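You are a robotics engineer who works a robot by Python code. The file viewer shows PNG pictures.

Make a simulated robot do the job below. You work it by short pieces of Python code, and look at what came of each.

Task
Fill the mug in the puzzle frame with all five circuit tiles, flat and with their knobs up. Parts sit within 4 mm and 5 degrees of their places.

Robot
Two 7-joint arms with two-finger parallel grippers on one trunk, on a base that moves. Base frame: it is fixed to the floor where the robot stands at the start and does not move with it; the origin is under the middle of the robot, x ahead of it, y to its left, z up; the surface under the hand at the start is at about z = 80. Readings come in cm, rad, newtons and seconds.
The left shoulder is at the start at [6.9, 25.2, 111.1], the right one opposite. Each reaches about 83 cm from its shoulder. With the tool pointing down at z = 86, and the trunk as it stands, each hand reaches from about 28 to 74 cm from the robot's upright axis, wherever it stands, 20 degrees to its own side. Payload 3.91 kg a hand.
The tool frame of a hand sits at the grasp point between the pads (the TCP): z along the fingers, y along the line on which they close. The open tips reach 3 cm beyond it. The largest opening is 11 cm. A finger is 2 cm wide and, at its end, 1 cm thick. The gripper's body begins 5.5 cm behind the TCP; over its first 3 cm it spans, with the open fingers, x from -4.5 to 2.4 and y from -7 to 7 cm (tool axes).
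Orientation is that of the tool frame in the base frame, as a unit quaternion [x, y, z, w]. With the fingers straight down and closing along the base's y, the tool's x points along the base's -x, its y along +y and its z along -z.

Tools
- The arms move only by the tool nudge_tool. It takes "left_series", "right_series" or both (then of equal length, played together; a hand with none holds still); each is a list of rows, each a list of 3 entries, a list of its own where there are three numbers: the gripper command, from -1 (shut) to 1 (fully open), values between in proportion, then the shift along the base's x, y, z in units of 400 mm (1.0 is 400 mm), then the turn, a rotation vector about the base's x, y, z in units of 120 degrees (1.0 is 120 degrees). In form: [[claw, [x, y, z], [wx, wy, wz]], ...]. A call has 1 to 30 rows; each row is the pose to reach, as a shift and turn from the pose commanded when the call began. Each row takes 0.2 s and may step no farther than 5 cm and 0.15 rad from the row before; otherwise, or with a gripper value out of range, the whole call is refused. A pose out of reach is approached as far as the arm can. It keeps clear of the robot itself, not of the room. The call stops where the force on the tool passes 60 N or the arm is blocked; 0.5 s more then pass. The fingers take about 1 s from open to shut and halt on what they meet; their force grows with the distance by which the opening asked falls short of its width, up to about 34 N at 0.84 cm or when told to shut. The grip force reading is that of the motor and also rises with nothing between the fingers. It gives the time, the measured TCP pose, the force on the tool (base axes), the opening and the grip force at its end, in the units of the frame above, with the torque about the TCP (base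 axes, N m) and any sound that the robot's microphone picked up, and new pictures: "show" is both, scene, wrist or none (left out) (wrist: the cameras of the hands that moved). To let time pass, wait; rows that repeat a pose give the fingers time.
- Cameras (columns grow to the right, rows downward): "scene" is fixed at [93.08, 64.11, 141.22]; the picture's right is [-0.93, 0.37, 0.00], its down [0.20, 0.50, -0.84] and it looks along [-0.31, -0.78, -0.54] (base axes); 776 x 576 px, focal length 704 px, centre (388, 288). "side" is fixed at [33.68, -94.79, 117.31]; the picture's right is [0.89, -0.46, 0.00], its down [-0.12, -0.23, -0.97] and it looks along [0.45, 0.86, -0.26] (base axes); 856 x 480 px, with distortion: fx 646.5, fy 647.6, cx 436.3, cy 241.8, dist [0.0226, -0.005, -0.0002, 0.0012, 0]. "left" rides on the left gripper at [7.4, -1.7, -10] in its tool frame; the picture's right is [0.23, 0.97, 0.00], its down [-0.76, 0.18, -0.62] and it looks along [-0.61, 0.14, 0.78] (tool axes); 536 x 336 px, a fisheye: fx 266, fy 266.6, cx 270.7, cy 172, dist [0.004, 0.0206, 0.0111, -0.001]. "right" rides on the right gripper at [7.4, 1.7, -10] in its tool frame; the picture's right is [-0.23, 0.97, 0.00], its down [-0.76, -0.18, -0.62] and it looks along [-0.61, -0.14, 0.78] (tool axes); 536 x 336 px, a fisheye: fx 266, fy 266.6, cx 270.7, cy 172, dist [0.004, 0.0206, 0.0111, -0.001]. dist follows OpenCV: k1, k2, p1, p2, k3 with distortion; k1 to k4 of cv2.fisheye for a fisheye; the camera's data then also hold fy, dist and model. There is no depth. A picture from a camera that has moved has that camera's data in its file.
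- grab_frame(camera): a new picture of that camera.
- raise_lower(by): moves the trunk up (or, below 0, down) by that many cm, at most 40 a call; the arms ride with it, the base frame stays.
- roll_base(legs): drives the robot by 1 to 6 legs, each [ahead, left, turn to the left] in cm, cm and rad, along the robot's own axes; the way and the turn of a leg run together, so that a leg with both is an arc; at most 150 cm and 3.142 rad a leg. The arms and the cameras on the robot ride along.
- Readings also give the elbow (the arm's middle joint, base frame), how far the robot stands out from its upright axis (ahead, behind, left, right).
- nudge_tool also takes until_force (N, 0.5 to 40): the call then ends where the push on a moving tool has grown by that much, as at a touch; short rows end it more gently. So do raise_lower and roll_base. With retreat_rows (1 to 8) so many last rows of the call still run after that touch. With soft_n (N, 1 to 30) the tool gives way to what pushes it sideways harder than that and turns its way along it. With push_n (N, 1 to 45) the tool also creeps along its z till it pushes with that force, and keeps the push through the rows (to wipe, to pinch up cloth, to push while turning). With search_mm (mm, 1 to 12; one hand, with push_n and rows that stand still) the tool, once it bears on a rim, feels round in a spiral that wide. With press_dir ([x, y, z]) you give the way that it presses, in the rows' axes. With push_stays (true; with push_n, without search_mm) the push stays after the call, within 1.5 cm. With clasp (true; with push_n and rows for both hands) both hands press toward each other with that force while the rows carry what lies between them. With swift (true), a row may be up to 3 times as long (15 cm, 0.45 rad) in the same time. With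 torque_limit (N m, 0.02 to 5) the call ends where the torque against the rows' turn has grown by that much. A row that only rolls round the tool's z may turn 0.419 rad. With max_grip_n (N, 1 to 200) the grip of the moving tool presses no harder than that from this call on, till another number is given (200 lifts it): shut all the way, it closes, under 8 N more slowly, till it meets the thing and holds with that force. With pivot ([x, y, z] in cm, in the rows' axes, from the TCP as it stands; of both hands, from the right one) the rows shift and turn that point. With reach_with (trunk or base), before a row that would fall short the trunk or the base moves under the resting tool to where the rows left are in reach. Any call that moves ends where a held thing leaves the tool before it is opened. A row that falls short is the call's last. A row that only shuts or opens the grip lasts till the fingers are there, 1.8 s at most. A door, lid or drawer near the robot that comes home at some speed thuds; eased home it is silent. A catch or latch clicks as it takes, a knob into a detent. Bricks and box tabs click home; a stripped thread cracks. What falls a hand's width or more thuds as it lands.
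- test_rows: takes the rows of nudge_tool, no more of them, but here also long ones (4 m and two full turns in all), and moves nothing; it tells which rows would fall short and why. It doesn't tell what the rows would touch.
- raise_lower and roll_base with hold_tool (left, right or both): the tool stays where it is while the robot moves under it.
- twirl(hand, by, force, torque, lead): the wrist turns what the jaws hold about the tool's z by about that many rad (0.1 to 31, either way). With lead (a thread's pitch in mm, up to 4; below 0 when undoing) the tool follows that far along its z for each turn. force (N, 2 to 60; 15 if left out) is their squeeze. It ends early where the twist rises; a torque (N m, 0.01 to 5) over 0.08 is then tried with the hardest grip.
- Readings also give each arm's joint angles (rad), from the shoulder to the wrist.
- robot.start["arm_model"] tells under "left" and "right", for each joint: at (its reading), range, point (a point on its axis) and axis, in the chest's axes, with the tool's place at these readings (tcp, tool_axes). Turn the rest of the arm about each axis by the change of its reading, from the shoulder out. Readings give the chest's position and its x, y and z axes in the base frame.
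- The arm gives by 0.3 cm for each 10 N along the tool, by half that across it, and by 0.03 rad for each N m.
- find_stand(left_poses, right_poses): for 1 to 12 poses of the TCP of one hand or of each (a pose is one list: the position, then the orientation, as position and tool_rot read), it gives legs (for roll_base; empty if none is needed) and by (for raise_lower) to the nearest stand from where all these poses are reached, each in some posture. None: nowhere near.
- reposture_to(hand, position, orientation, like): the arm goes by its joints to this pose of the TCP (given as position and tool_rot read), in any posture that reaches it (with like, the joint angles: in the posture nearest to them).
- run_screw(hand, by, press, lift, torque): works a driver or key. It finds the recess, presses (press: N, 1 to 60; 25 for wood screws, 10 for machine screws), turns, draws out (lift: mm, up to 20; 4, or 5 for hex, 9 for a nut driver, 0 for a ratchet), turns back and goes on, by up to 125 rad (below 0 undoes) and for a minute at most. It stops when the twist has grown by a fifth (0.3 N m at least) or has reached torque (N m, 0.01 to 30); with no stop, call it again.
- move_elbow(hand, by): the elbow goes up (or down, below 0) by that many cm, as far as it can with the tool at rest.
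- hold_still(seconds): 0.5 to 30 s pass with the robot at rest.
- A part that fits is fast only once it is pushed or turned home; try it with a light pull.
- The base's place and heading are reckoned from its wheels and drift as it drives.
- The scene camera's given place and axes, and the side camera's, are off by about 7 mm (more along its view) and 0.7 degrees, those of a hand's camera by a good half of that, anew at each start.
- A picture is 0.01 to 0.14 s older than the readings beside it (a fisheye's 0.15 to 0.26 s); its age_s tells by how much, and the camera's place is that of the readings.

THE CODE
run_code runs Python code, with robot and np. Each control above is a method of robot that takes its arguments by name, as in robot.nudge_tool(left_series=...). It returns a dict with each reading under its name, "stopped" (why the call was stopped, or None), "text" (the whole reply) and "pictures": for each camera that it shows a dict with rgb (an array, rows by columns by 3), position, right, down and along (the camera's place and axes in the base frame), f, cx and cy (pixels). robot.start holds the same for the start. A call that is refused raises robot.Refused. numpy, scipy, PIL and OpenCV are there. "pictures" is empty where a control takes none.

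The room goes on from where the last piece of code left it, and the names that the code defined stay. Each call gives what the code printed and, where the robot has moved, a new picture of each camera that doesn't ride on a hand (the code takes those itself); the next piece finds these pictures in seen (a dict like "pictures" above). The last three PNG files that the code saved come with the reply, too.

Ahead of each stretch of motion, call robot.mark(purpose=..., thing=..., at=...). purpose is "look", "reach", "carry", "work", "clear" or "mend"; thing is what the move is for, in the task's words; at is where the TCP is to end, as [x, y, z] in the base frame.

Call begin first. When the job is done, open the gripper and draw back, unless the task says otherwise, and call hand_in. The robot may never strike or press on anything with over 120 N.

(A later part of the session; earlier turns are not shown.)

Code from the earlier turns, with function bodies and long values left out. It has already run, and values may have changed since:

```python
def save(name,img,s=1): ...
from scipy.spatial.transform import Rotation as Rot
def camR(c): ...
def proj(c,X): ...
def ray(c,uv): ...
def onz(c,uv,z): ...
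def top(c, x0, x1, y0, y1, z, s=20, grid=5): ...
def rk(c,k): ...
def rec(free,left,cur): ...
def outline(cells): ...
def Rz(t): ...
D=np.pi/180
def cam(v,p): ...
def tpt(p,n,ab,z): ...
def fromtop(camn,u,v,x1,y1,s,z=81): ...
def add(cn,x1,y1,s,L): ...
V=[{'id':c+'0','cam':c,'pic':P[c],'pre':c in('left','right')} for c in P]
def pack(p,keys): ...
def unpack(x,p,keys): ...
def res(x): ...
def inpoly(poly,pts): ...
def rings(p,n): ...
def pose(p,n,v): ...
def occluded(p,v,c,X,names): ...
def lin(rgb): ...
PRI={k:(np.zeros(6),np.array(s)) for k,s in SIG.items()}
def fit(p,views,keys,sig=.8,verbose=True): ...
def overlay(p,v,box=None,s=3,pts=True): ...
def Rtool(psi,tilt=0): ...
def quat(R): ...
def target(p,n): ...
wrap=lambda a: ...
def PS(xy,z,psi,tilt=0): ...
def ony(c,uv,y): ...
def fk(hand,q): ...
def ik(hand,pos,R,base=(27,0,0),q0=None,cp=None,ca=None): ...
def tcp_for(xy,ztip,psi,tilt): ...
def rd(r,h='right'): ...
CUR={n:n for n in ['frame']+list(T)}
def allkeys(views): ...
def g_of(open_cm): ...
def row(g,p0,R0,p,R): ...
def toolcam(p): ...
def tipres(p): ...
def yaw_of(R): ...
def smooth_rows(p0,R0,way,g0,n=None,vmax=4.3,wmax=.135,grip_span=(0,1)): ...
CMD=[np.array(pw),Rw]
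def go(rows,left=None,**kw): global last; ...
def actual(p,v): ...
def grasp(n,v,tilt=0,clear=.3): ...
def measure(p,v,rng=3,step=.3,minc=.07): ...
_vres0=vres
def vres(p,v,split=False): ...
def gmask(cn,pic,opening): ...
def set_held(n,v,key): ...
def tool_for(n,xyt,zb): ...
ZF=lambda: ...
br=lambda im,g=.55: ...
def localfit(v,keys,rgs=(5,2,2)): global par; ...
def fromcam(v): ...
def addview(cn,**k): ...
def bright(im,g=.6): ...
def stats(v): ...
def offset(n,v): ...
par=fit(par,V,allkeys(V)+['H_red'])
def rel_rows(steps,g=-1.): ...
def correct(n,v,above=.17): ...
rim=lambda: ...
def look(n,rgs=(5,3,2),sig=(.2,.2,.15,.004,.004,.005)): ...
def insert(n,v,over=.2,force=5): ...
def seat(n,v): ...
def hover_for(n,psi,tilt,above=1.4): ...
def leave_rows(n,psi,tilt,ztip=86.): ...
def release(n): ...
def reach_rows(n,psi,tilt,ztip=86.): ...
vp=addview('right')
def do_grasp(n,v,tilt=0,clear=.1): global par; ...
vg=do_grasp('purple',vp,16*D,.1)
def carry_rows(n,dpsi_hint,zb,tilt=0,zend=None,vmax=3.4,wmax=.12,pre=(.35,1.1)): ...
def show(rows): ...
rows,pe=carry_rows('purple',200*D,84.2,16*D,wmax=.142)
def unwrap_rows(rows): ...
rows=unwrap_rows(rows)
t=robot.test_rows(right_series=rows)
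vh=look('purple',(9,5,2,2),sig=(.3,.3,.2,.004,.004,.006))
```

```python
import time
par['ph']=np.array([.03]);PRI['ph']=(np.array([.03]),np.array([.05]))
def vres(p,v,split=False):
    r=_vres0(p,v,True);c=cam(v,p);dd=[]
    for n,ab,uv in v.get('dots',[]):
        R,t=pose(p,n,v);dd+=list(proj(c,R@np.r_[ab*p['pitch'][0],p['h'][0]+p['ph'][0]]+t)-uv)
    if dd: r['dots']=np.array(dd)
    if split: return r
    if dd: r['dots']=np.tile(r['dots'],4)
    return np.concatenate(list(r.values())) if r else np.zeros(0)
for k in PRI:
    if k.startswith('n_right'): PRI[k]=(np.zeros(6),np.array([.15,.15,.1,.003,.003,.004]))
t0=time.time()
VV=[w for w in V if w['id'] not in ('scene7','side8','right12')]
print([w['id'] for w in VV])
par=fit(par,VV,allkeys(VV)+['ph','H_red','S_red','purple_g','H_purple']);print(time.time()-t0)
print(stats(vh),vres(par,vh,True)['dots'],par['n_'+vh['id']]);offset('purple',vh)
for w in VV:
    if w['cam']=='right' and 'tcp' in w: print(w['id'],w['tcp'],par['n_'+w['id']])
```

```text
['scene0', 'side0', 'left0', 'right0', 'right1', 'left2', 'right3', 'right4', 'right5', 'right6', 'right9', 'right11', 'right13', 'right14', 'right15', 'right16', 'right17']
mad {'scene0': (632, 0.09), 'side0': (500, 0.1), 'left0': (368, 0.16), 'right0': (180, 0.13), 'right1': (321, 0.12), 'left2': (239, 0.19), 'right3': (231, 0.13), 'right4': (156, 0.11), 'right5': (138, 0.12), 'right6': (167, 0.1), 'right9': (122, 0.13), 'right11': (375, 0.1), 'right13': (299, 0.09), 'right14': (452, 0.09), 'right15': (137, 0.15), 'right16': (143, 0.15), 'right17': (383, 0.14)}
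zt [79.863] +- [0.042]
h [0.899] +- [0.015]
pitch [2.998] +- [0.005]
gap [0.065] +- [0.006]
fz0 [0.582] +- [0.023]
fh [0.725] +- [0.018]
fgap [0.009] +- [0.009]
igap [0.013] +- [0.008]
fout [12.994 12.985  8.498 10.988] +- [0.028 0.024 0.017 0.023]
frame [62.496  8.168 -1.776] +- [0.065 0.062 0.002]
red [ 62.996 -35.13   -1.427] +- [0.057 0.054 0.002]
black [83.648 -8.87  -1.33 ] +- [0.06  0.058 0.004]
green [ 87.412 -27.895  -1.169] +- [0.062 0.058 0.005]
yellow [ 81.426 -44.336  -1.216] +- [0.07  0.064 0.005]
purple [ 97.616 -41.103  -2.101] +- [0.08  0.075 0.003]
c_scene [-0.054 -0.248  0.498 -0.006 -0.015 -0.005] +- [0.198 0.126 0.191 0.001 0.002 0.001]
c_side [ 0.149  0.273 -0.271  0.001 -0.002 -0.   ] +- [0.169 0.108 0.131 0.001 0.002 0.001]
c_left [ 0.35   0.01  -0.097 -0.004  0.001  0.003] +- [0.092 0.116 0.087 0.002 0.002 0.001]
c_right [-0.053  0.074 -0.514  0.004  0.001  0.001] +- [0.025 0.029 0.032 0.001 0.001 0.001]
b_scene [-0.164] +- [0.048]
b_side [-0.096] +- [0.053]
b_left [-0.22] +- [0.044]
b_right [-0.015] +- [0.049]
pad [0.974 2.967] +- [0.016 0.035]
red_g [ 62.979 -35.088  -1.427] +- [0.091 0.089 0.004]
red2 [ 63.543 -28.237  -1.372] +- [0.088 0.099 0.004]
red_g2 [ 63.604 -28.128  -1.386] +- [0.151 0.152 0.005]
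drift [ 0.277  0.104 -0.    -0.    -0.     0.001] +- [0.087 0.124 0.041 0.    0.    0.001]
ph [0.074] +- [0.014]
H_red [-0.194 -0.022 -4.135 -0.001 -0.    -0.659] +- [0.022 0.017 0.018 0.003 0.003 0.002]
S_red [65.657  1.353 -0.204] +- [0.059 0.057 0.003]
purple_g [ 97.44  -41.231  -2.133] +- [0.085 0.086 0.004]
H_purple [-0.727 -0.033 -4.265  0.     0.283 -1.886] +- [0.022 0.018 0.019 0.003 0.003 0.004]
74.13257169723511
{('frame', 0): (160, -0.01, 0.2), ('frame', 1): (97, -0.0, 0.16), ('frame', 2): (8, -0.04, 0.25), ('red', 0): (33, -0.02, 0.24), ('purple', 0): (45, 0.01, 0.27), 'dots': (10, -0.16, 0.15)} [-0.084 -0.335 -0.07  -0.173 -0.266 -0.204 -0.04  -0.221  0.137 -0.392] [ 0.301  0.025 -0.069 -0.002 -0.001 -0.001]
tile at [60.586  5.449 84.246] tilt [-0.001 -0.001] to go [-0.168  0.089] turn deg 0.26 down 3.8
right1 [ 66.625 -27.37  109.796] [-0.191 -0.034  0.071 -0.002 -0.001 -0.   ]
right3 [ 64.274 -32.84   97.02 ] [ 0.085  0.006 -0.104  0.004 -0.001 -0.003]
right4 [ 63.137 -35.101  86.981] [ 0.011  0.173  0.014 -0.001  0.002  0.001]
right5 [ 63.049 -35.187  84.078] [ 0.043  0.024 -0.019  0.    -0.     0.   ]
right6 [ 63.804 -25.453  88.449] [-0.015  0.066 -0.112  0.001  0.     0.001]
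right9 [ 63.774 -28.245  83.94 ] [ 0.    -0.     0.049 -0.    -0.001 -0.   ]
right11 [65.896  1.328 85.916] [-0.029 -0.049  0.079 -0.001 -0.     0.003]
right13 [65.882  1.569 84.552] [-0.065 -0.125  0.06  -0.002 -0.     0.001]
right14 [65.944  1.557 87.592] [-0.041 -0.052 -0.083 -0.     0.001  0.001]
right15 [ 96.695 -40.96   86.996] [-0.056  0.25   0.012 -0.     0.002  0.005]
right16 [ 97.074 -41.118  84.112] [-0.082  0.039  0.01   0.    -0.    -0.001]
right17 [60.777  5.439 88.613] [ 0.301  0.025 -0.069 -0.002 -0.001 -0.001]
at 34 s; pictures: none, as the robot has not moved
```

```python
def correct(n,v,above=.3):
    d,w=offset(n,v);dz=d[2]+.9+above
    R,t=pose(par,n,v);pa,_=actual(par,v);d=d-(Rz(w)@(t-pa)-(t-pa))
    fs=[(.5,.25),(1,.65),(1,.92),(1,1)] if dz<-1.2 else [(.7,.5),(1,1)]
    return rel_rows([([d[0]*a,d[1]*a,dz*b],w*a) for a,b in fs])
go(correct('purple',vh,.2))
v2=look('purple');offset('purple',v2)
save('o1.png',bright(overlay(par,v2,(30,0,470,200),3)))
```

```text
tile at [60.586  5.449 84.246] tilt [-0.001 -0.001] to go [-0.168  0.089] turn deg 0.26 down 3.8
t 35.0 stopped None pos [60.75  5.49 86.  ] cmd [60.72   5.453 85.801] roterr [0.004 0.002 0.   ] F [0.0, 0.3, 0.0] T [0.05, 0.0, 0.01] open 1.27 33.6 q [1.845, 0.169, -1.55, 1.852, 1.628, -1.614, -1.567] elbow [66.31, -24.99, 103.37] chest [32.15, 3.18, 111.93]
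["right joints allow a turn about the tool's z of: [4.538, -1.396]"]
(369, 7) {'H_purple': array([-0.727, -0.033, -4.26 ,  0.001,  0.283, -1.884])} n [ 0.199  0.04   0.157 -0.     0.     0.001] {('frame', 0): (180, -0.04, 0.25), ('frame', 1): (90, -0.05, 0.12), ('frame', 2): (10, 0.03, 0.23), ('red', 0): (29, -0.02, 0.3), ('purple', 0): (60, -0.04, 0.29), 'dots': (14, -0.12, 0.14)}
tile at [60.462  5.523 81.722] tilt [-0.001 -0.002] to go [-0.044  0.014] turn deg -0.41 down 1.28
at 35 s; pictures: scene, side, o1.png
```

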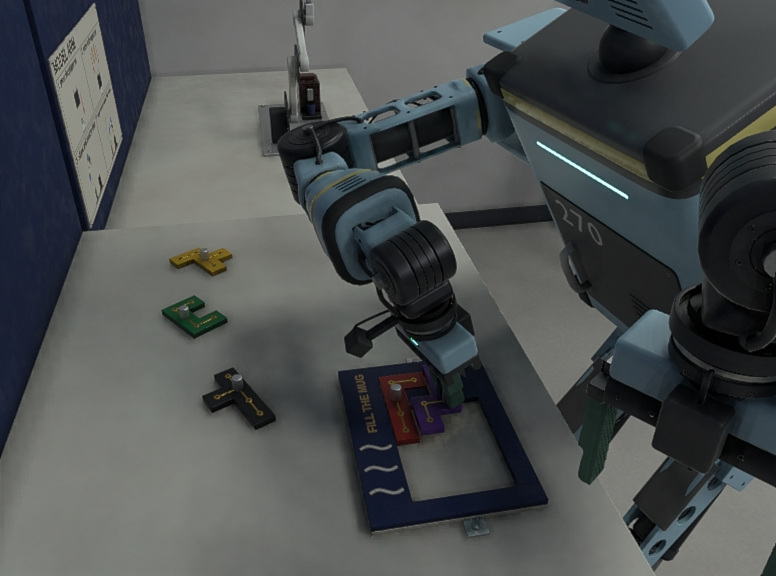

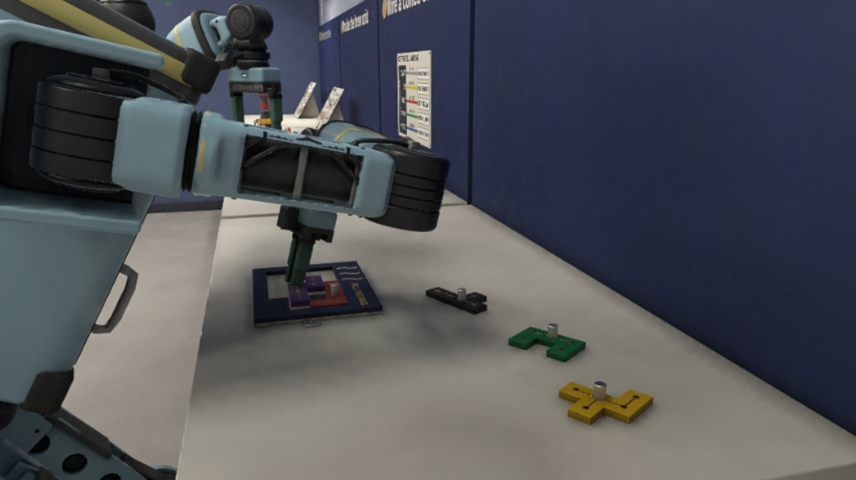

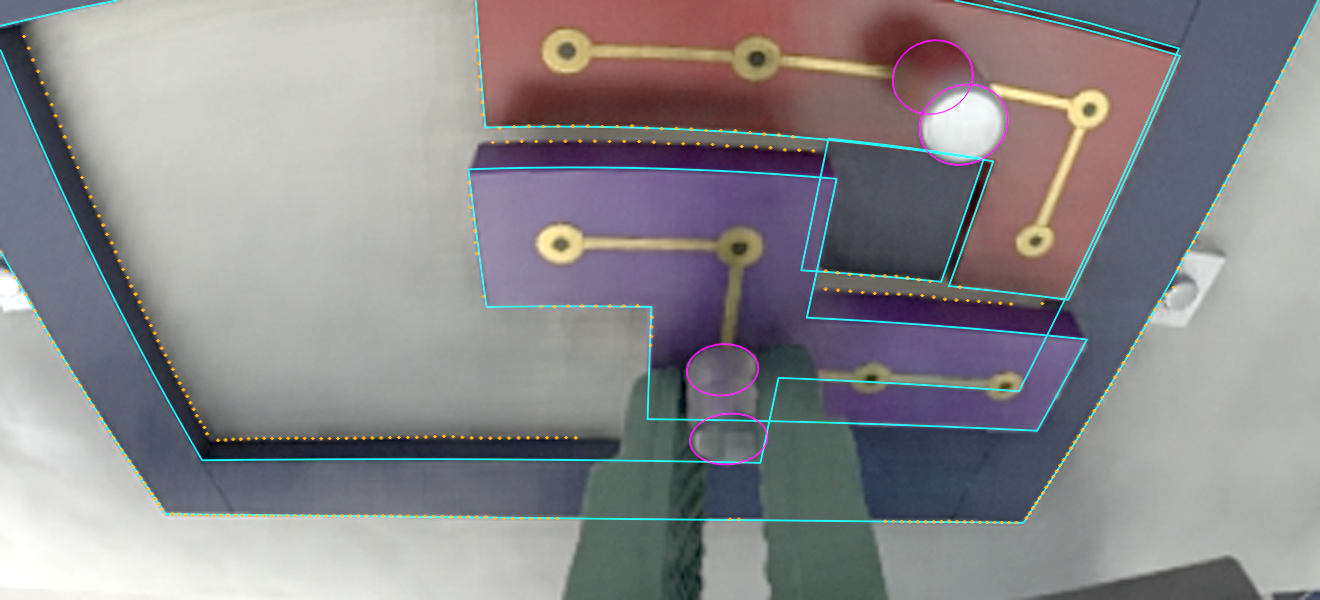

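```python
def insert(n,v,over=.25,force=5,kw=.8):
    d,w=offset(n,v);w*=kw
    R,t=pose(par,n,v);pa,_=actual(par,v);d=d-(Rz(w)@(t-pa)-(t-pa))
    H=-d[2]+over;k=max(3,int(np.ceil(H/.25)))
    return go(rel_rows([([d[0],d[1],-H*(i+1)/k],w) for i in range(k)]),until_force=force)
insert('purple',v2)
v3=look('purple');offset('purple',v3)
save('o1.png',bright(overlay(par,v3,(30,0,470,200),3)))
```

```text
tile at [60.462  5.523 81.722] tilt [-0.001 -0.002] to go [-0.044  0.014] turn deg -0.41 down 1.28
t 37.1 stopped stopped in row 7 (right hand): the force on the tool changed by as much as was asked; the commanded pose now lies on the row's line, as far along as the tool got pos [60.66  5.56 84.84] cmd [60.676  5.464 84.273] roterr [-0.002  0.004 -0.006] F [-0.1, -0.8, -0.2] T [0.01, 0.02, 0.03] open 1.27 33.5 q [1.826, 0.169, -1.564, 1.843, 1.606, -1.604, -1.569] elbow [66.35, -24.84, 103.13] chest [32.14, 3.18, 111.93]
["right joints allow a turn about the tool's z of: [4.538, -1.396]", "stopped in row 7 (right hand): the force on the tool changed by as much as was asked; the commanded pose now lies on the row's line, as far along as the tool got"]
(307, 7) {'H_purple': array([-0.72 , -0.033, -4.261,  0.001,  0.283, -1.883])} n [ 0.252 -0.08  -0.074 -0.001  0.001  0.002] {('frame', 0): (176, -0.05, 0.2), ('frame', 1): (99, -0.09, 0.15), ('red', 0): (9, -0.48, 0.08), ('purple', 0): (23, -0.0, 0.45), 'dots': (14, -0.12, 0.11)}
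tile at [60.418  5.525 80.433] tilt [0.002 0.001] to go [-0.     0.012] turn deg 0.02 down -0.01
at 37 s; pictures: scene, side, o1.png
```

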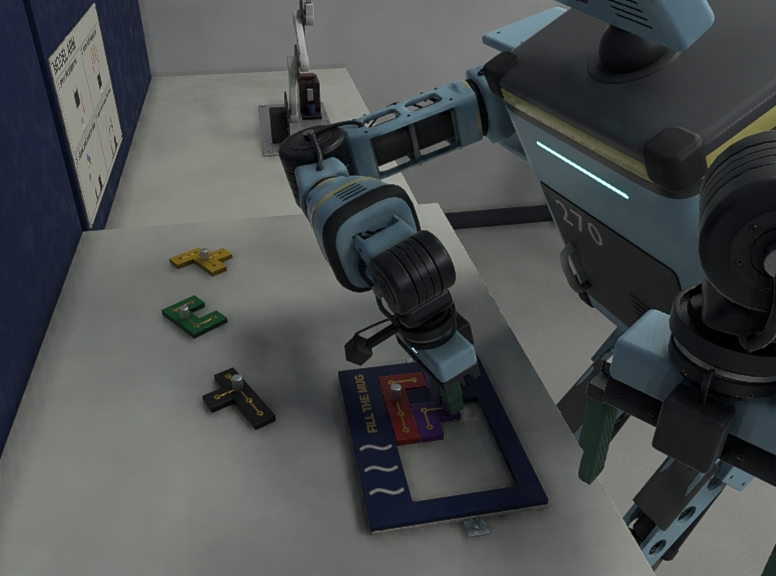

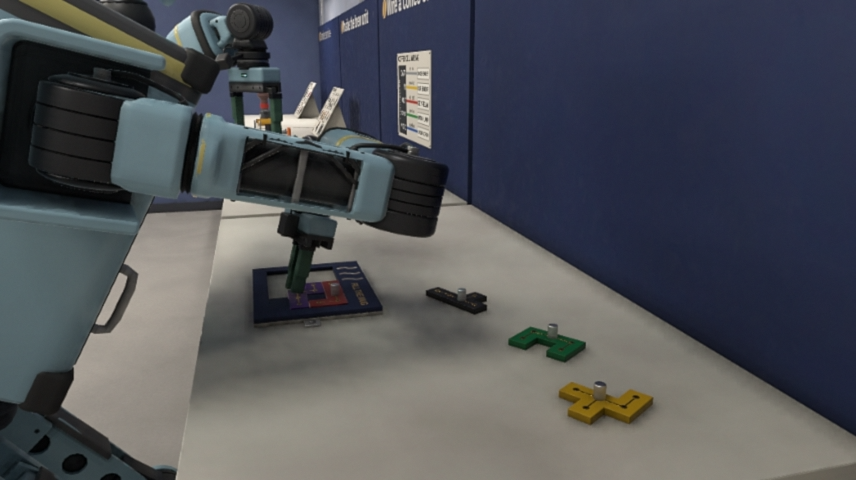

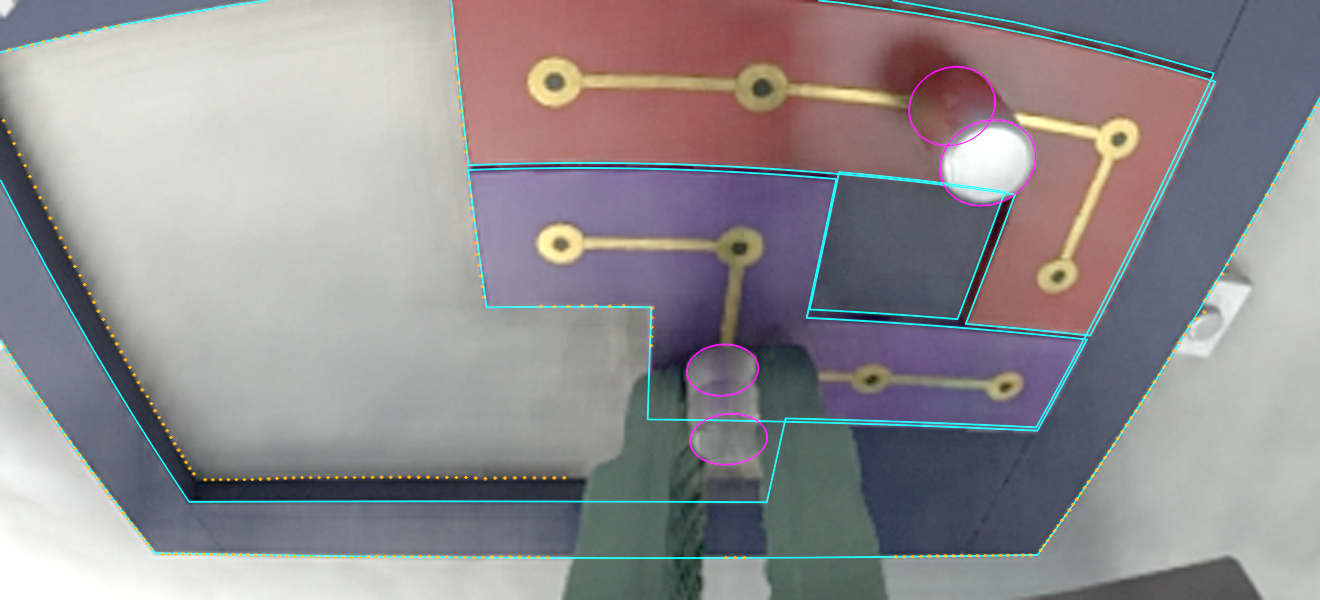

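```python
def next_tile(prev,vs,n,psi,dturn):
    global par
    seat(prev,vs)
    p0,R0=CMD;psi0=yaw_of(R0);pe=hover_for(n,psi,0);tg=target(par,n)
    chk=[row(0,p0,R0,p0+[0,0,3],R0),row(0,p0,R0,(p0+pe)/2+[0,0,3],Rtool(psi0+wrap(psi-psi0)/2)),row(0,p0,R0,pe,Rtool(psi)),row(0,p0,R0,pe-[0,0,3],Rtool(psi)),row(0,p0,R0,pe+[0,0,1.5],Rtool(psi))]
    for f in (.5,1): chk.append(row(0,p0,R0,np.r_[par[n][:2]*(1-f)+f*tg[:2],88.5],Rtool(psi+dturn*f)))
    chk.append(row(0,p0,R0,np.r_[tg[:2],84.5],Rtool(psi+dturn)))
    t=robot.test_rows(right_series=unwrap_rows(chk))['text'];print(t);assert 'every row is in reach' in t
    vrel=release(prev)
    rows,pe=reach_rows(n,psi,0);rows=unwrap_rows(rows);print(len(rows))
    robot.mark(purpose="reach",thing=n+" circuit tile",at=[float(pe[0]),float(pe[1]),84.0])
    go(rows)
    vp=addview('right')
    for w in (vrel,vp): PRI['n_'+w['id']]=(np.zeros(6),np.array([.2,.2,.15,.004,.004,.005]))
    par['n_'+vrel['id']]=par['n_'+vs['id']].copy()
    localfit(vrel,['S_'+prev]);print(prev,'off',par['S_'+prev][:2]-target(par,prev)[:2],wrap(par['S_'+prev][2]-target(par,prev)[2])/D)
    localfit(vp,[],(8,4,2))
    save('o1.png',bright(overlay(par,vrel,(30,0,500,220),3)));save('o2.png',bright(overlay(par,vp,None,2)))
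    return vp
vp=next_tile('purple',v3,'black',178*D,-25.5*D)
```

```text
every row is in reach
t 38.5 stopped None pos [60.63  5.46 87.69] cmd [60.66  5.56 87.84] roterr [0. 0. 0.] F [0.2, 0.0, -0.2] T [-0.01, 0.0, -0.03] open 2.45 0.1 q [1.866, 0.168, -1.515, 1.864, 1.66, -1.644, -1.543] elbow [66.47, -24.72, 104.32] chest [32.14, 3.18, 111.94]
["right joints allow a turn about the tool's z of: [4.538, -1.396]"]
9
t 40.7 stopped None pos [83.6  -8.96 86.98] cmd [83.648 -8.87  86.961] roterr [-0.    -0.002  0.005] F [-0.3, -0.4, -0.4] T [0.01, 0.0, 0.02] open 3.22 0.1 q [1.934, 0.438, -1.506, 1.457, 1.44, -1.557, -2.096] elbow [64.82, -33.56, 106.67] chest [32.15, 3.19, 111.89]
["right joints allow a turn about the tool's z of: [5.236, -0.873]"]
(312, 6) {'S_purple': array([60.418,  5.523,  1.364])} n [ 0.252 -0.048 -0.436 -0.002  0.     0.001] {('frame', 0): (180, -0.03, 0.17), ('frame', 1): (93, -0.04, 0.15), ('red', 0): (5, -0.44, 0.06), ('purple', 0): (34, -0.05, 0.21), 'dots': (12, -0.12, 0.06)}
purple off [ 0.001 -0.015] -0.08023325448602736
(142, 4) {} n [ 0.262  0.025 -0.047  0.     0.001  0.002] {('black', 0): (65, -0.06, 0.24), ('green', 0): (77, 0.06, 0.11), 'dots': (8, -0.18, 0.19)}
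at 41 s; pictures: scene, side, o1.png, o2.png
```

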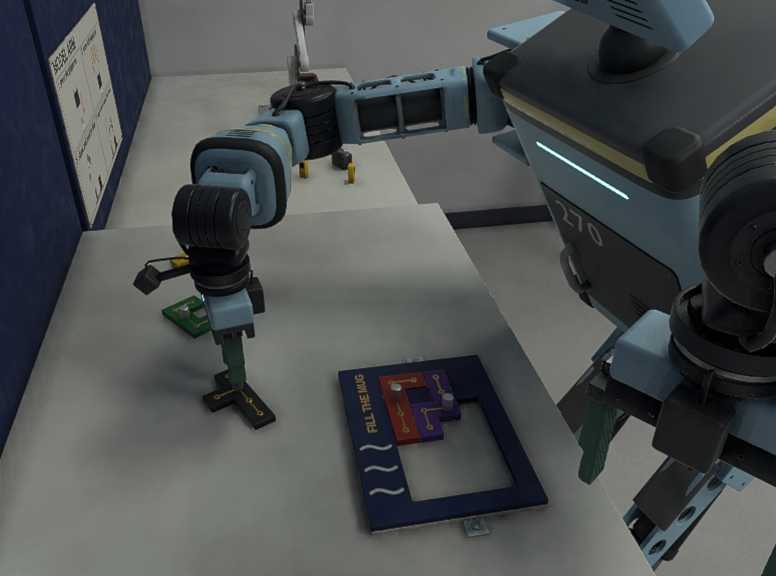

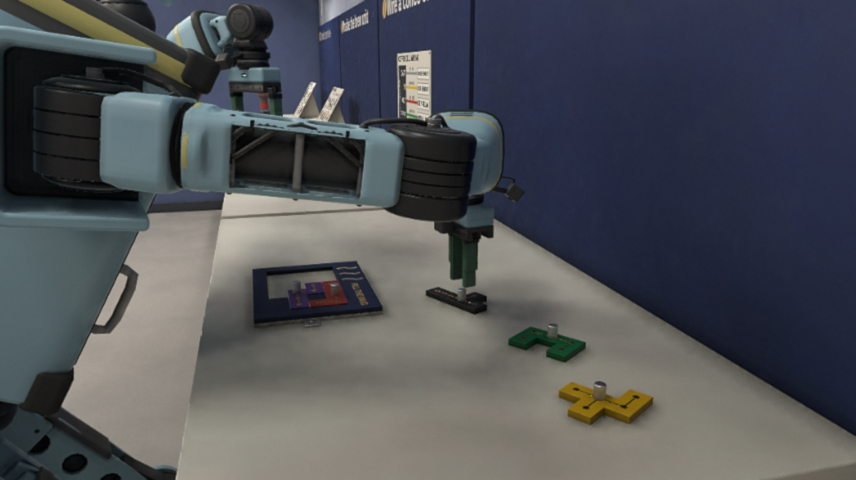

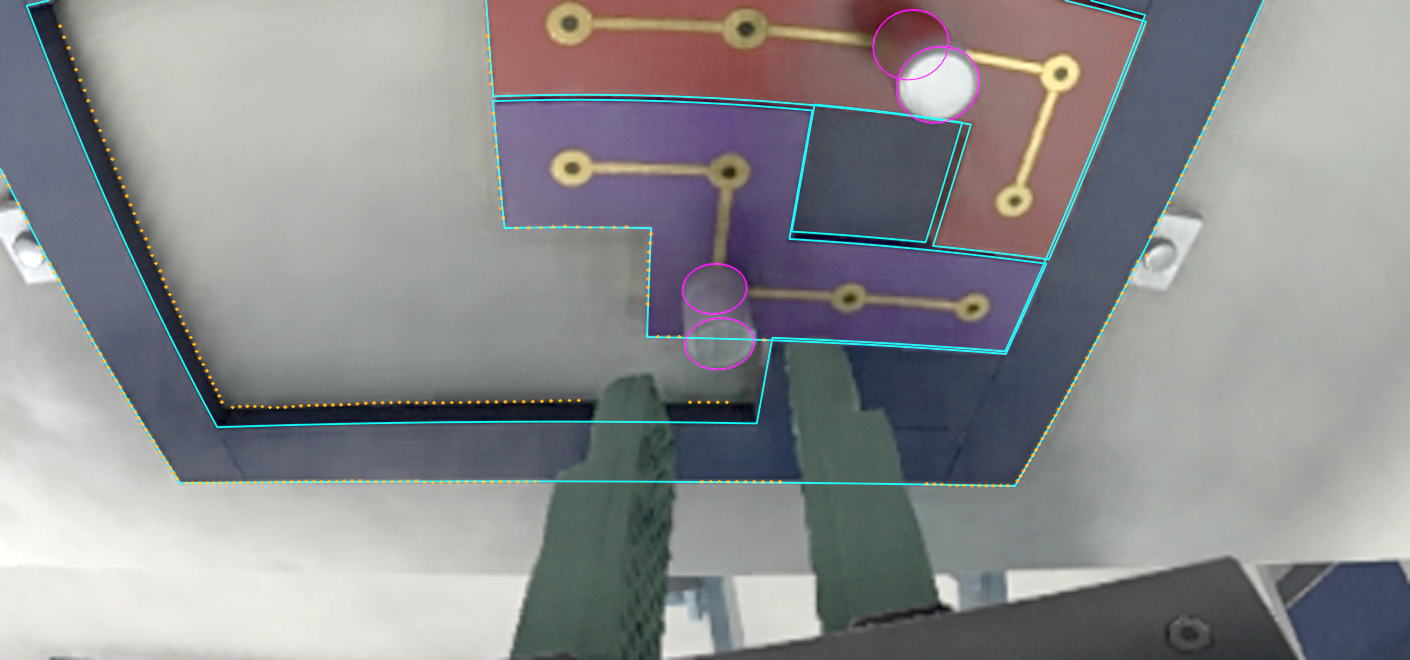

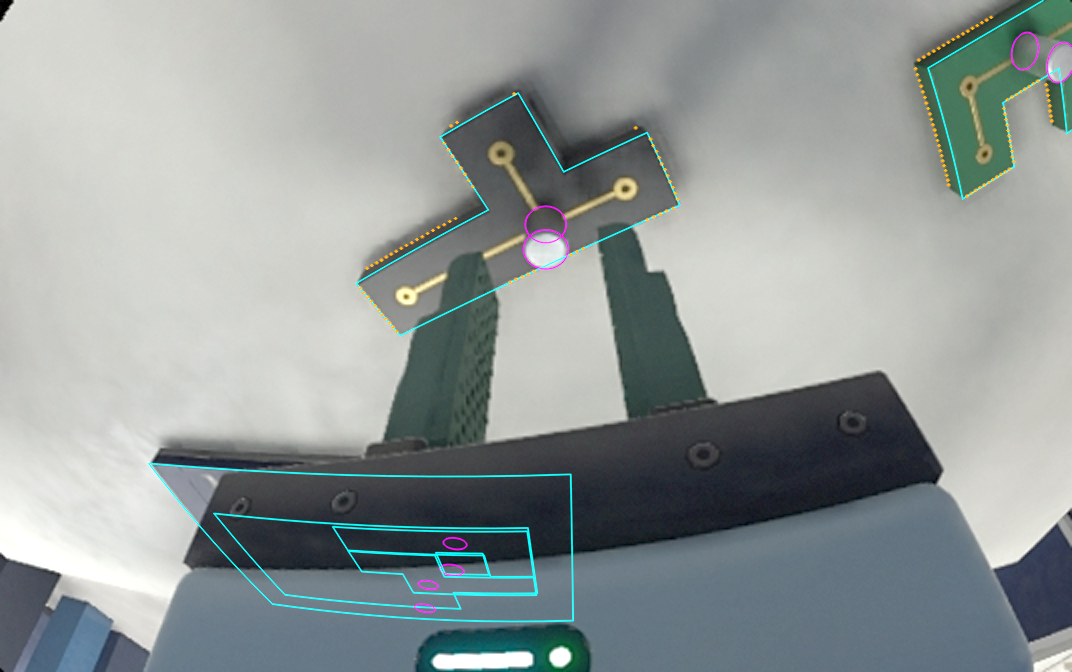

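```python
_av2=addview
def addview(cn,**k):
    if cn=='right': robot.grab_frame(camera=cn);robot.grab_frame(camera=cn)
    return _av2(cn,**k)
def fresh(vp):
    v=addview('right');PRI['n_'+v['id']]=PRI['n_'+vp['id']];par['n_'+v['id']]=par['n_'+vp['id']].copy();localfit(v,[],(4,2));return v
vp=fresh(vp)
vg=do_grasp('black',vp,0,.25)
save('o1.png',bright(overlay(par,vg,(130,0,436,220),4)))
```

```text
(142, 4) {} n [ 0.261  0.026 -0.049  0.     0.001  0.002] {('black', 0): (65, -0.08, 0.13), ('green', 0): (77, 0.06, 0.11), 'dots': (8, -0.18, 0.2)}
grasp goal [83.648 -8.87  84.011] shift [-0.132  0.061 -2.87 ]
t 42.2 stopped None pos [83.58 -8.78 83.89] cmd [83.516 -8.809 84.091] roterr [ 0.    -0.     0.005] F [-0.1, 0.3, 0.1] T [-0.02, -0.04, -0.01] open 1.26 33.3 q [1.887, 0.433, -1.522, 1.445, 1.403, -1.517, -2.1] elbow [64.8, -33.49, 105.15] chest [32.15, 3.18, 111.89]
["right joints allow a turn about the tool's z of: [5.236, -0.873]"]
(96, 5) {'black_g': array([83.684, -8.843, -1.333])} n [ 0.264  0.06  -0.041 -0.001  0.001  0.002] {('black', 0): (53, -0.04, 0.16), ('green', 0): (43, 0.06, 0.13), 'dots': (10, -0.14, 0.12)}
moved [ 0.036  0.026 -0.003]
held [ 0.003 -0.022 -4.097  0.001 -0.     1.838]
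at 42 s; pictures: scene, side, o1.png
```

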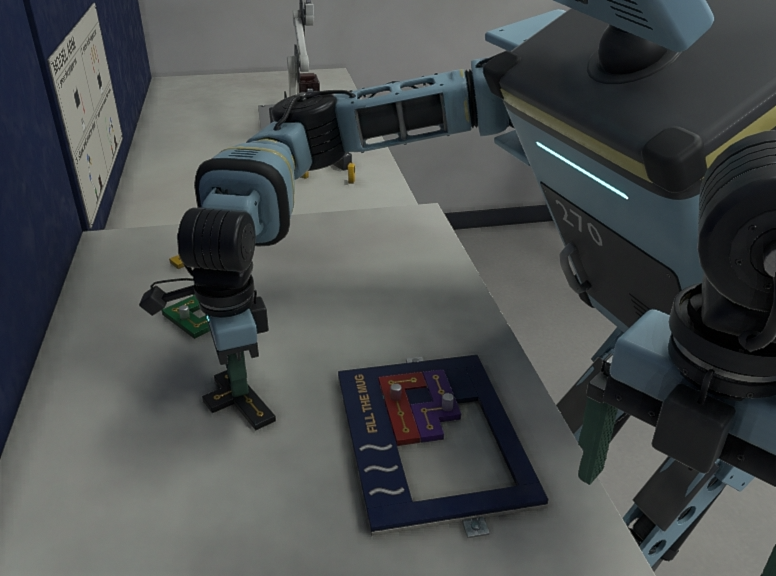

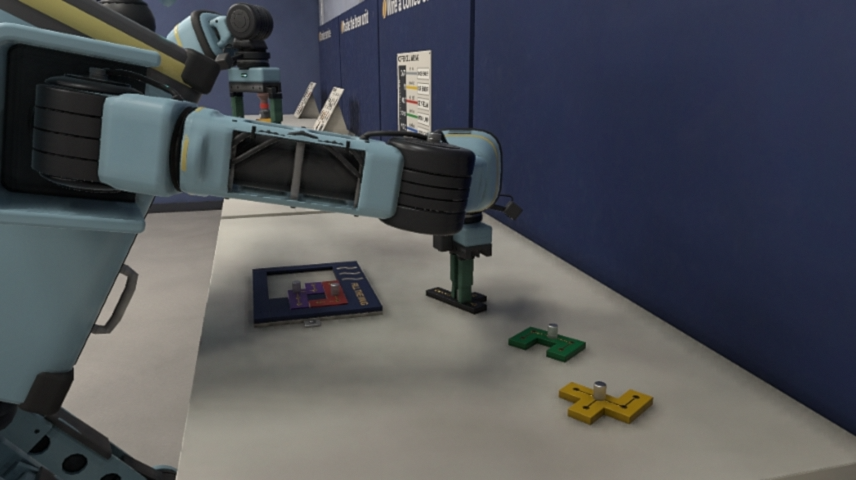

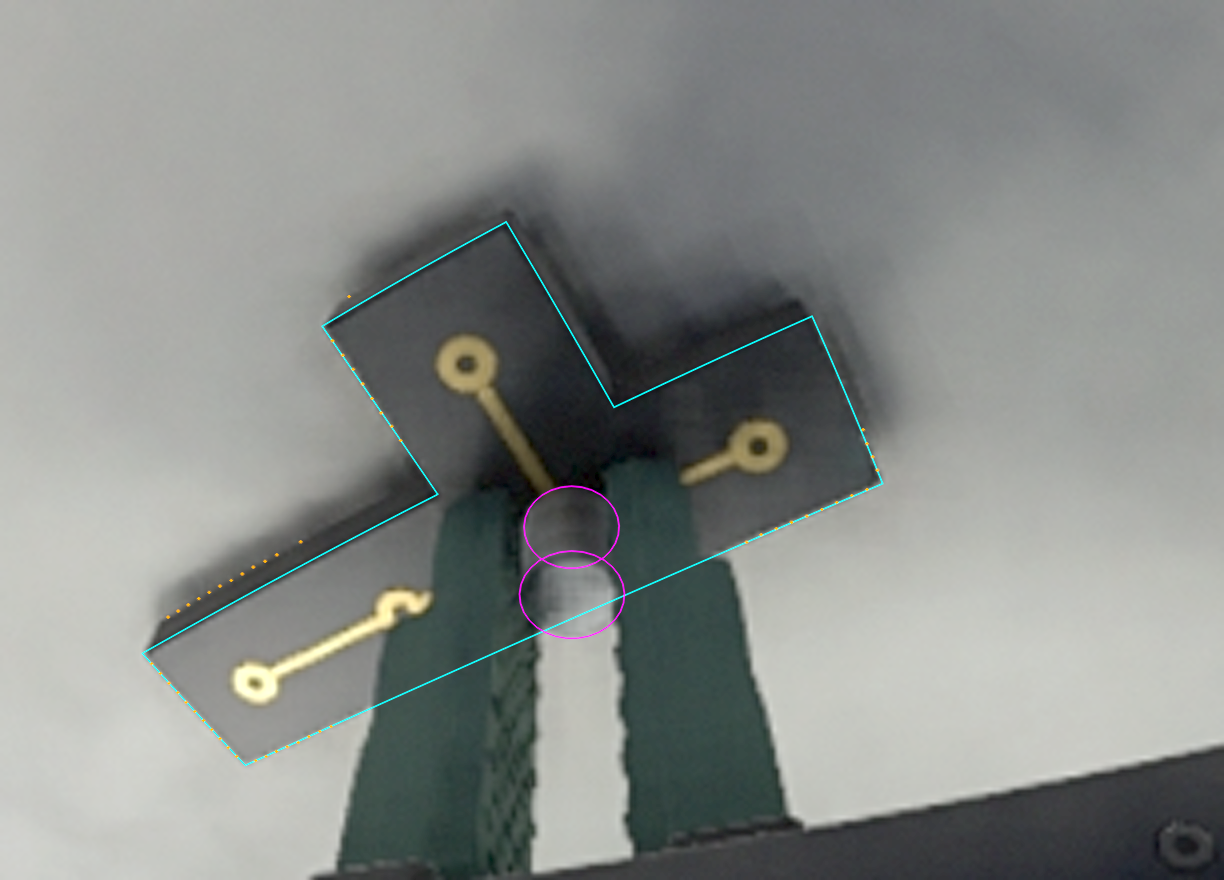

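```python
def do_carry(n,dpsi,bias,zb=84.1,above=.45):
    global par
    rows,pe=carry_rows(n,dpsi,zb,0,vmax=3.6,wmax=.13)
    k=len(rows)
    for i,r_ in enumerate(rows):
        f=max(0,(i-1)/(k-2));r_[1][0]+=bias[0]*f/40;r_[1][1]+=bias[1]*f/40
    dz=ZF()+.9+above-zb;e=rows[-1]
    rows[-1]=[-1.,[e[1][0],e[1][1],e[1][2]-.3/40],e[2]]
    for f in (.5,.87,1): rows.append([-1.,[e[1][0],e[1][1],e[1][2]+dz*f/40],list(e[2])])
    rows=unwrap_rows(rows);show(rows)
    t=robot.test_rows(right_series=rows)['text'];print(t);assert 'every row is in reach' in t and len(rows)<=30
    robot.mark(purpose="carry",thing=n+" circuit tile",at=[float(pe[0]),float(pe[1]),float(pe[2]-zb+ZF())])
    go(rows)
    vh=look(n,(8,4,2,2),sig=(.3,.3,.2,.004,.004,.006));offset(n,vh)
    save('o1.png',bright(overlay(par,vh,(30,0,506,240),3)))
    return vh
vh=do_carry('black',-25.5*D,(-.2,0))
```

```text
16 [[83.5, -8.8, 84.4, 178.0], [83.5, -8.8, 85.2, 178.0], [82.6, -8.2, 86.2, 177.6], [80.2, -6.5, 87.7, 176.2], [77.4, -4.6, 88.0, 173.6], [74.7, -2.6, 88.1, 170.3], [71.9, -0.7, 88.2, 166.9], [69.2, 1.2, 88.2, 163.9], [66.4, 3.1, 88.2, 161.1], [63.7, 5.0, 88.2, 158.3], [60.9, 6.9, 88.2, 155.7], [58.9, 8.4, 88.2, 153.8], [57.9, 9.1, 87.9, 153.0], [57.9, 9.1, 87.0, 153.0], [57.9, 9.1, 86.2, 153.0], [57.9, 9.1, 85.9, 153.0]] max turn 0.05964316298573229
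every row is in reach
t 45.7 stopped None pos [57.84  9.13 85.93] cmd [57.884  9.06  85.892] roterr [ 0.001 -0.004  0.001] F [0.8, -0.5, -0.4] T [0.0, 0.0, 0.0] open 1.26 34.0 q [1.833, 0.044, -1.58, 1.993, 1.337, -1.653, -0.73] elbow [66.11, -20.44, 102.9] chest [31.97, 3.08, 112.1]
["right joints allow a turn about the tool's z of: [3.84, -2.269]"]
(331, 6) {'H_black': array([ 0.009, -0.02 , -4.1  ,  0.001, -0.   ,  1.836])} n [ 0.13  -0.065  0.192  0.001 -0.001 -0.   ] {('frame', 0): (182, 0.02, 0.13), ('frame', 1): (74, 0.0, 0.15), ('red', 0): (6, -0.07, 0.05), ('black', 0): (36, 0.08, 0.21), ('purple', 0): (33, 0.22, 0.22), 'dots': (12, -0.12, 0.18)}
tile at [58.039  9.045 81.921] tilt [-0.004  0.   ] to go [0.054 0.038] turn deg 0.04 down 1.48
at 46 s; pictures: scene, side, o1.png
```

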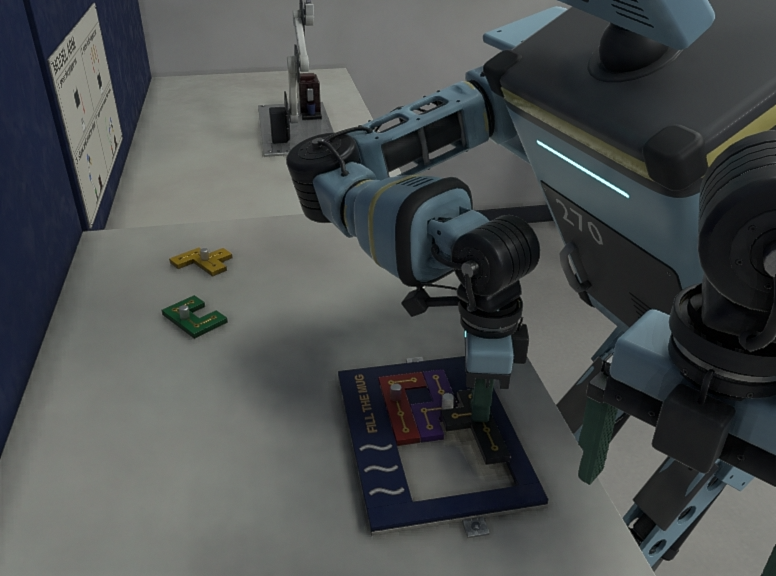

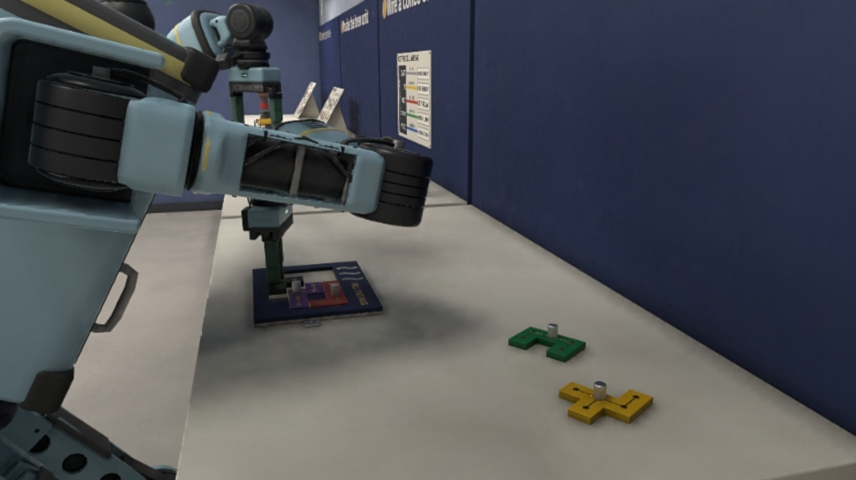

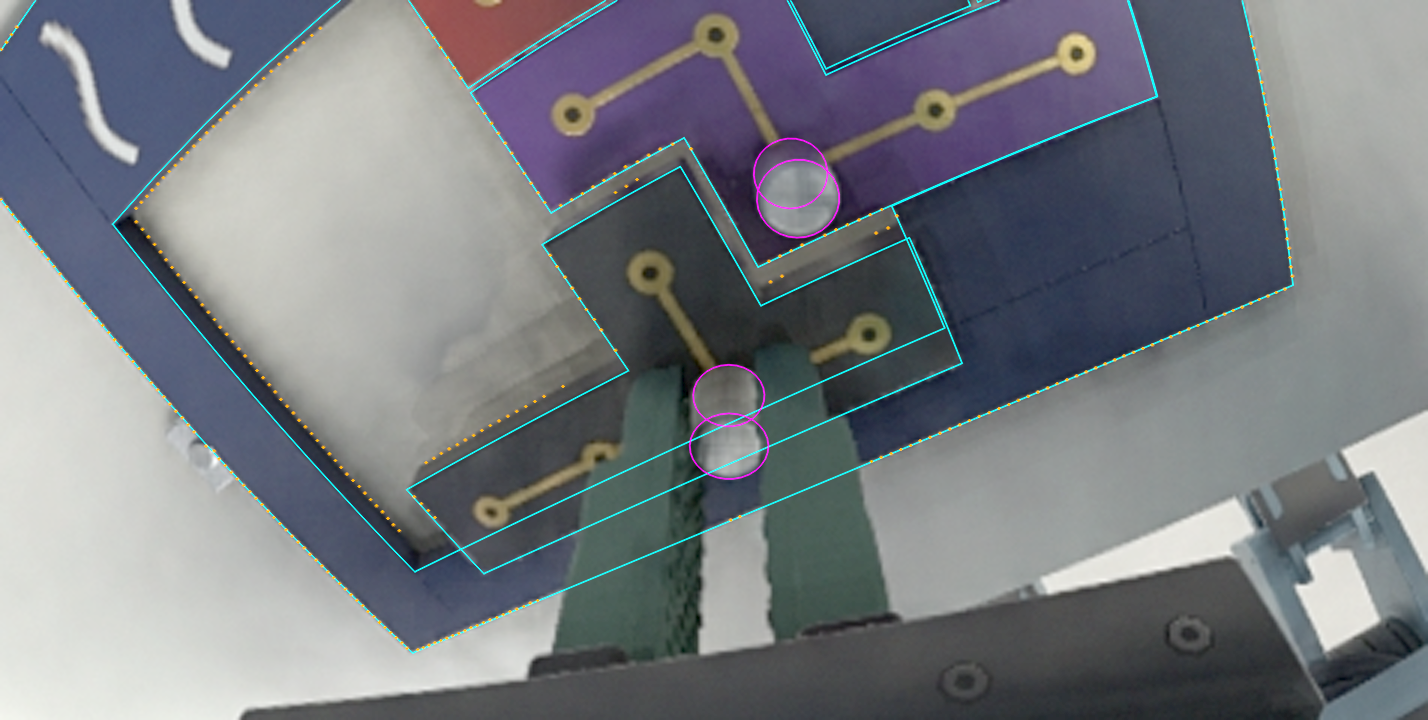

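```python
def insert(n,v,over=.25,force=5,kw=.8,bias=(0,0)):
    d,w=offset(n,v);w*=kw;d[:2]+=bias
    R,t=pose(par,n,v);pa,_=actual(par,v);d=d-(Rz(w)@(t-pa)-(t-pa))
    H=-d[2]+over;k=max(3,int(np.ceil(H/.25)))
    return go(rel_rows([([d[0],d[1],-H*(i+1)/k],w) for i in range(k)]),until_force=force)
insert('black',vh,bias=(.02,.01))
v3=look('black');offset('black',v3)
save('o1.png',bright(overlay(par,v3,(30,0,506,240),3)))
```

```text
tile at [58.039  9.045 81.921] tilt [-0.004  0.   ] to go [0.054 0.038] turn deg 0.04 down 1.48
t 47.7 stopped stopped in row 7 (right hand): the force on the tool changed by as much as was asked; the commanded pose now lies on the row's line, as far along as the tool got pos [57.97  9.17 84.64] cmd [57.958  9.108 84.166] roterr [ 0.001 -0.004  0.001] F [-0.3, 0.5, -0.3] T [0.03, 0.04, 0.0] open 1.26 34.0 q [1.813, 0.047, -1.602, 1.983, 1.309, -1.637, -0.738] elbow [65.99, -20.79, 102.33] chest [31.96, 3.08, 112.1]
["right joints allow a turn about the tool's z of: [3.84, -2.269]", "stopped in row 7 (right hand): the force on the tool changed by as much as was asked; the commanded pose now lies on the row's line, as far along as the tool got"]
(276, 7) {'H_black': array([ 0.01 , -0.018, -4.101,  0.001, -0.   ,  1.836])} n [ 0.145  0.002  0.058 -0.002  0.     0.001] {('frame', 0): (156, 0.02, 0.15), ('frame', 1): (83, -0.01, 0.1), ('red', 0): (7, -0.14, 0.07), ('black', 0): (19, 0.25, 0.29), ('purple', 0): (11, 0.04, 0.1), 'dots': (14, -0.06, 0.15)}
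tile at [58.105  9.051 80.492] tilt [-0.003  0.001] to go [-0.012  0.032] turn deg 0.07 down 0.05
at 48 s; pictures: scene, side, o1.png
```

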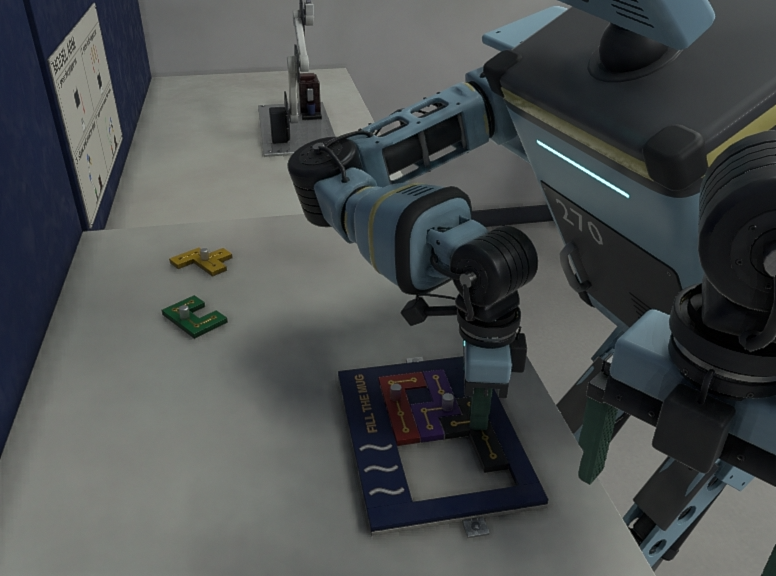

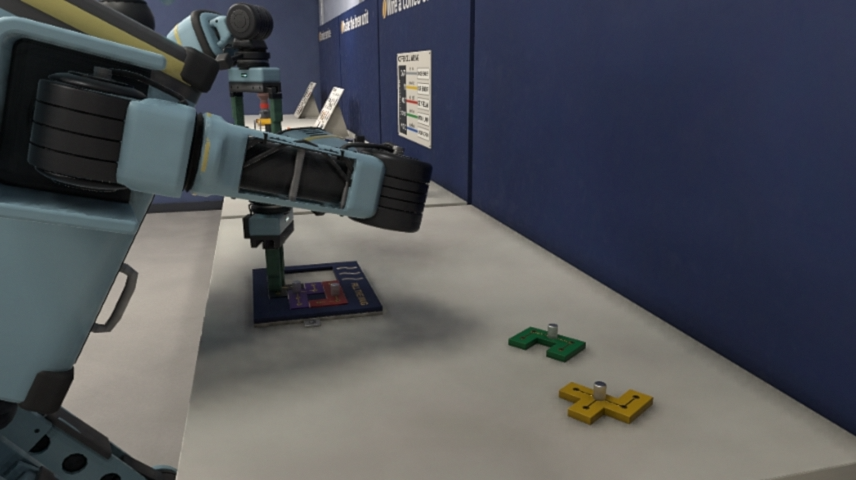

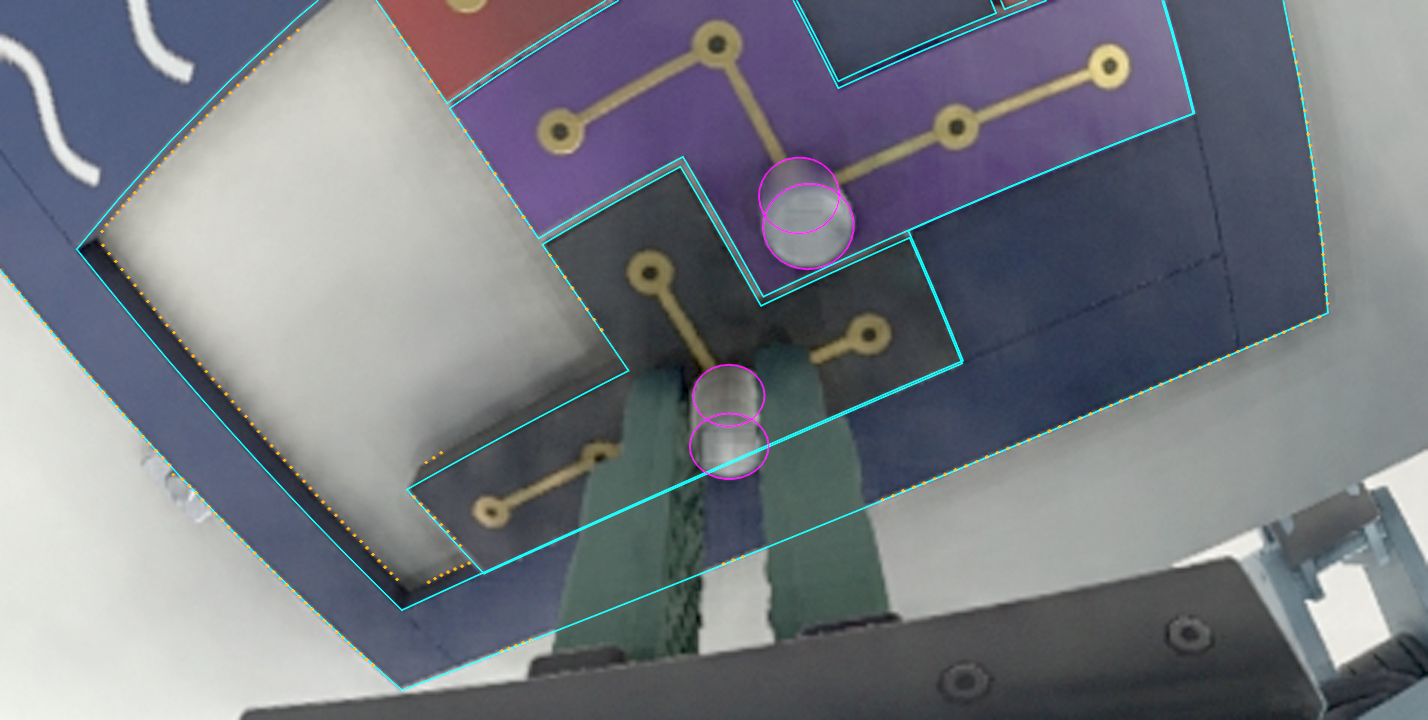

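```python
vp=next_tile('black',v3,'green',55*D,-34.7*D)
```

```text
every row is in reach
t 49.1 stopped None pos [57.96  9.   87.63] cmd [57.97  9.17 87.64] roterr [0. 0. 0.] F [0.7, 0.1, -0.4] T [-0.01, 0.0, 0.0] open 2.46 0.2 q [1.854, 0.042, -1.543, 2.002, 1.372, -1.679, -0.724] elbow [66.32, -20.68, 104.03] chest [31.97, 3.08, 112.1]
["right joints allow a turn about the tool's z of: [3.84, -2.269]"]
15
t 52.6 stopped None pos [ 87.42 -27.97  87.  ] cmd [ 87.412 -27.895  86.961] roterr [-0.001  0.002  0.005] F [0.8, -0.3, 0.3] T [0.02, -0.02, 0.01] open 3.17 0.0 q [1.831, 0.726, -1.33, 1.318, 1.379, -1.6, -0.396] elbow [60.03, -41.7, 105.61] chest [31.91, 3.05, 112.3]
["right joints allow a turn about the tool's z of: [3.491, -2.618]"]
(289, 6) {'S_black': array([58.083,  9.057, -1.778])} n [ 0.098 -0.073 -0.258  0.002 -0.001 -0.   ] {('frame', 0): (178, 0.02, 0.13), ('frame', 1): (75, 0.02, 0.11), ('red', 0): (5, -0.19, 0.1), ('black', 0): (17, 0.07, 0.17), ('purple', 0): (14, 0.12, 0.16), 'dots': (12, -0.07, 0.14)}
black off [-0.01  -0.026] -0.1268071040216565
(104, 3) {} n [-0.04   0.023 -0.053  0.001  0.001  0.   ] {('green', 0): (104, -0.07, 0.21), 'dots': (6, -0.17, 0.2)}
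at 53 s; pictures: scene, side, o1.png, o2.png
```

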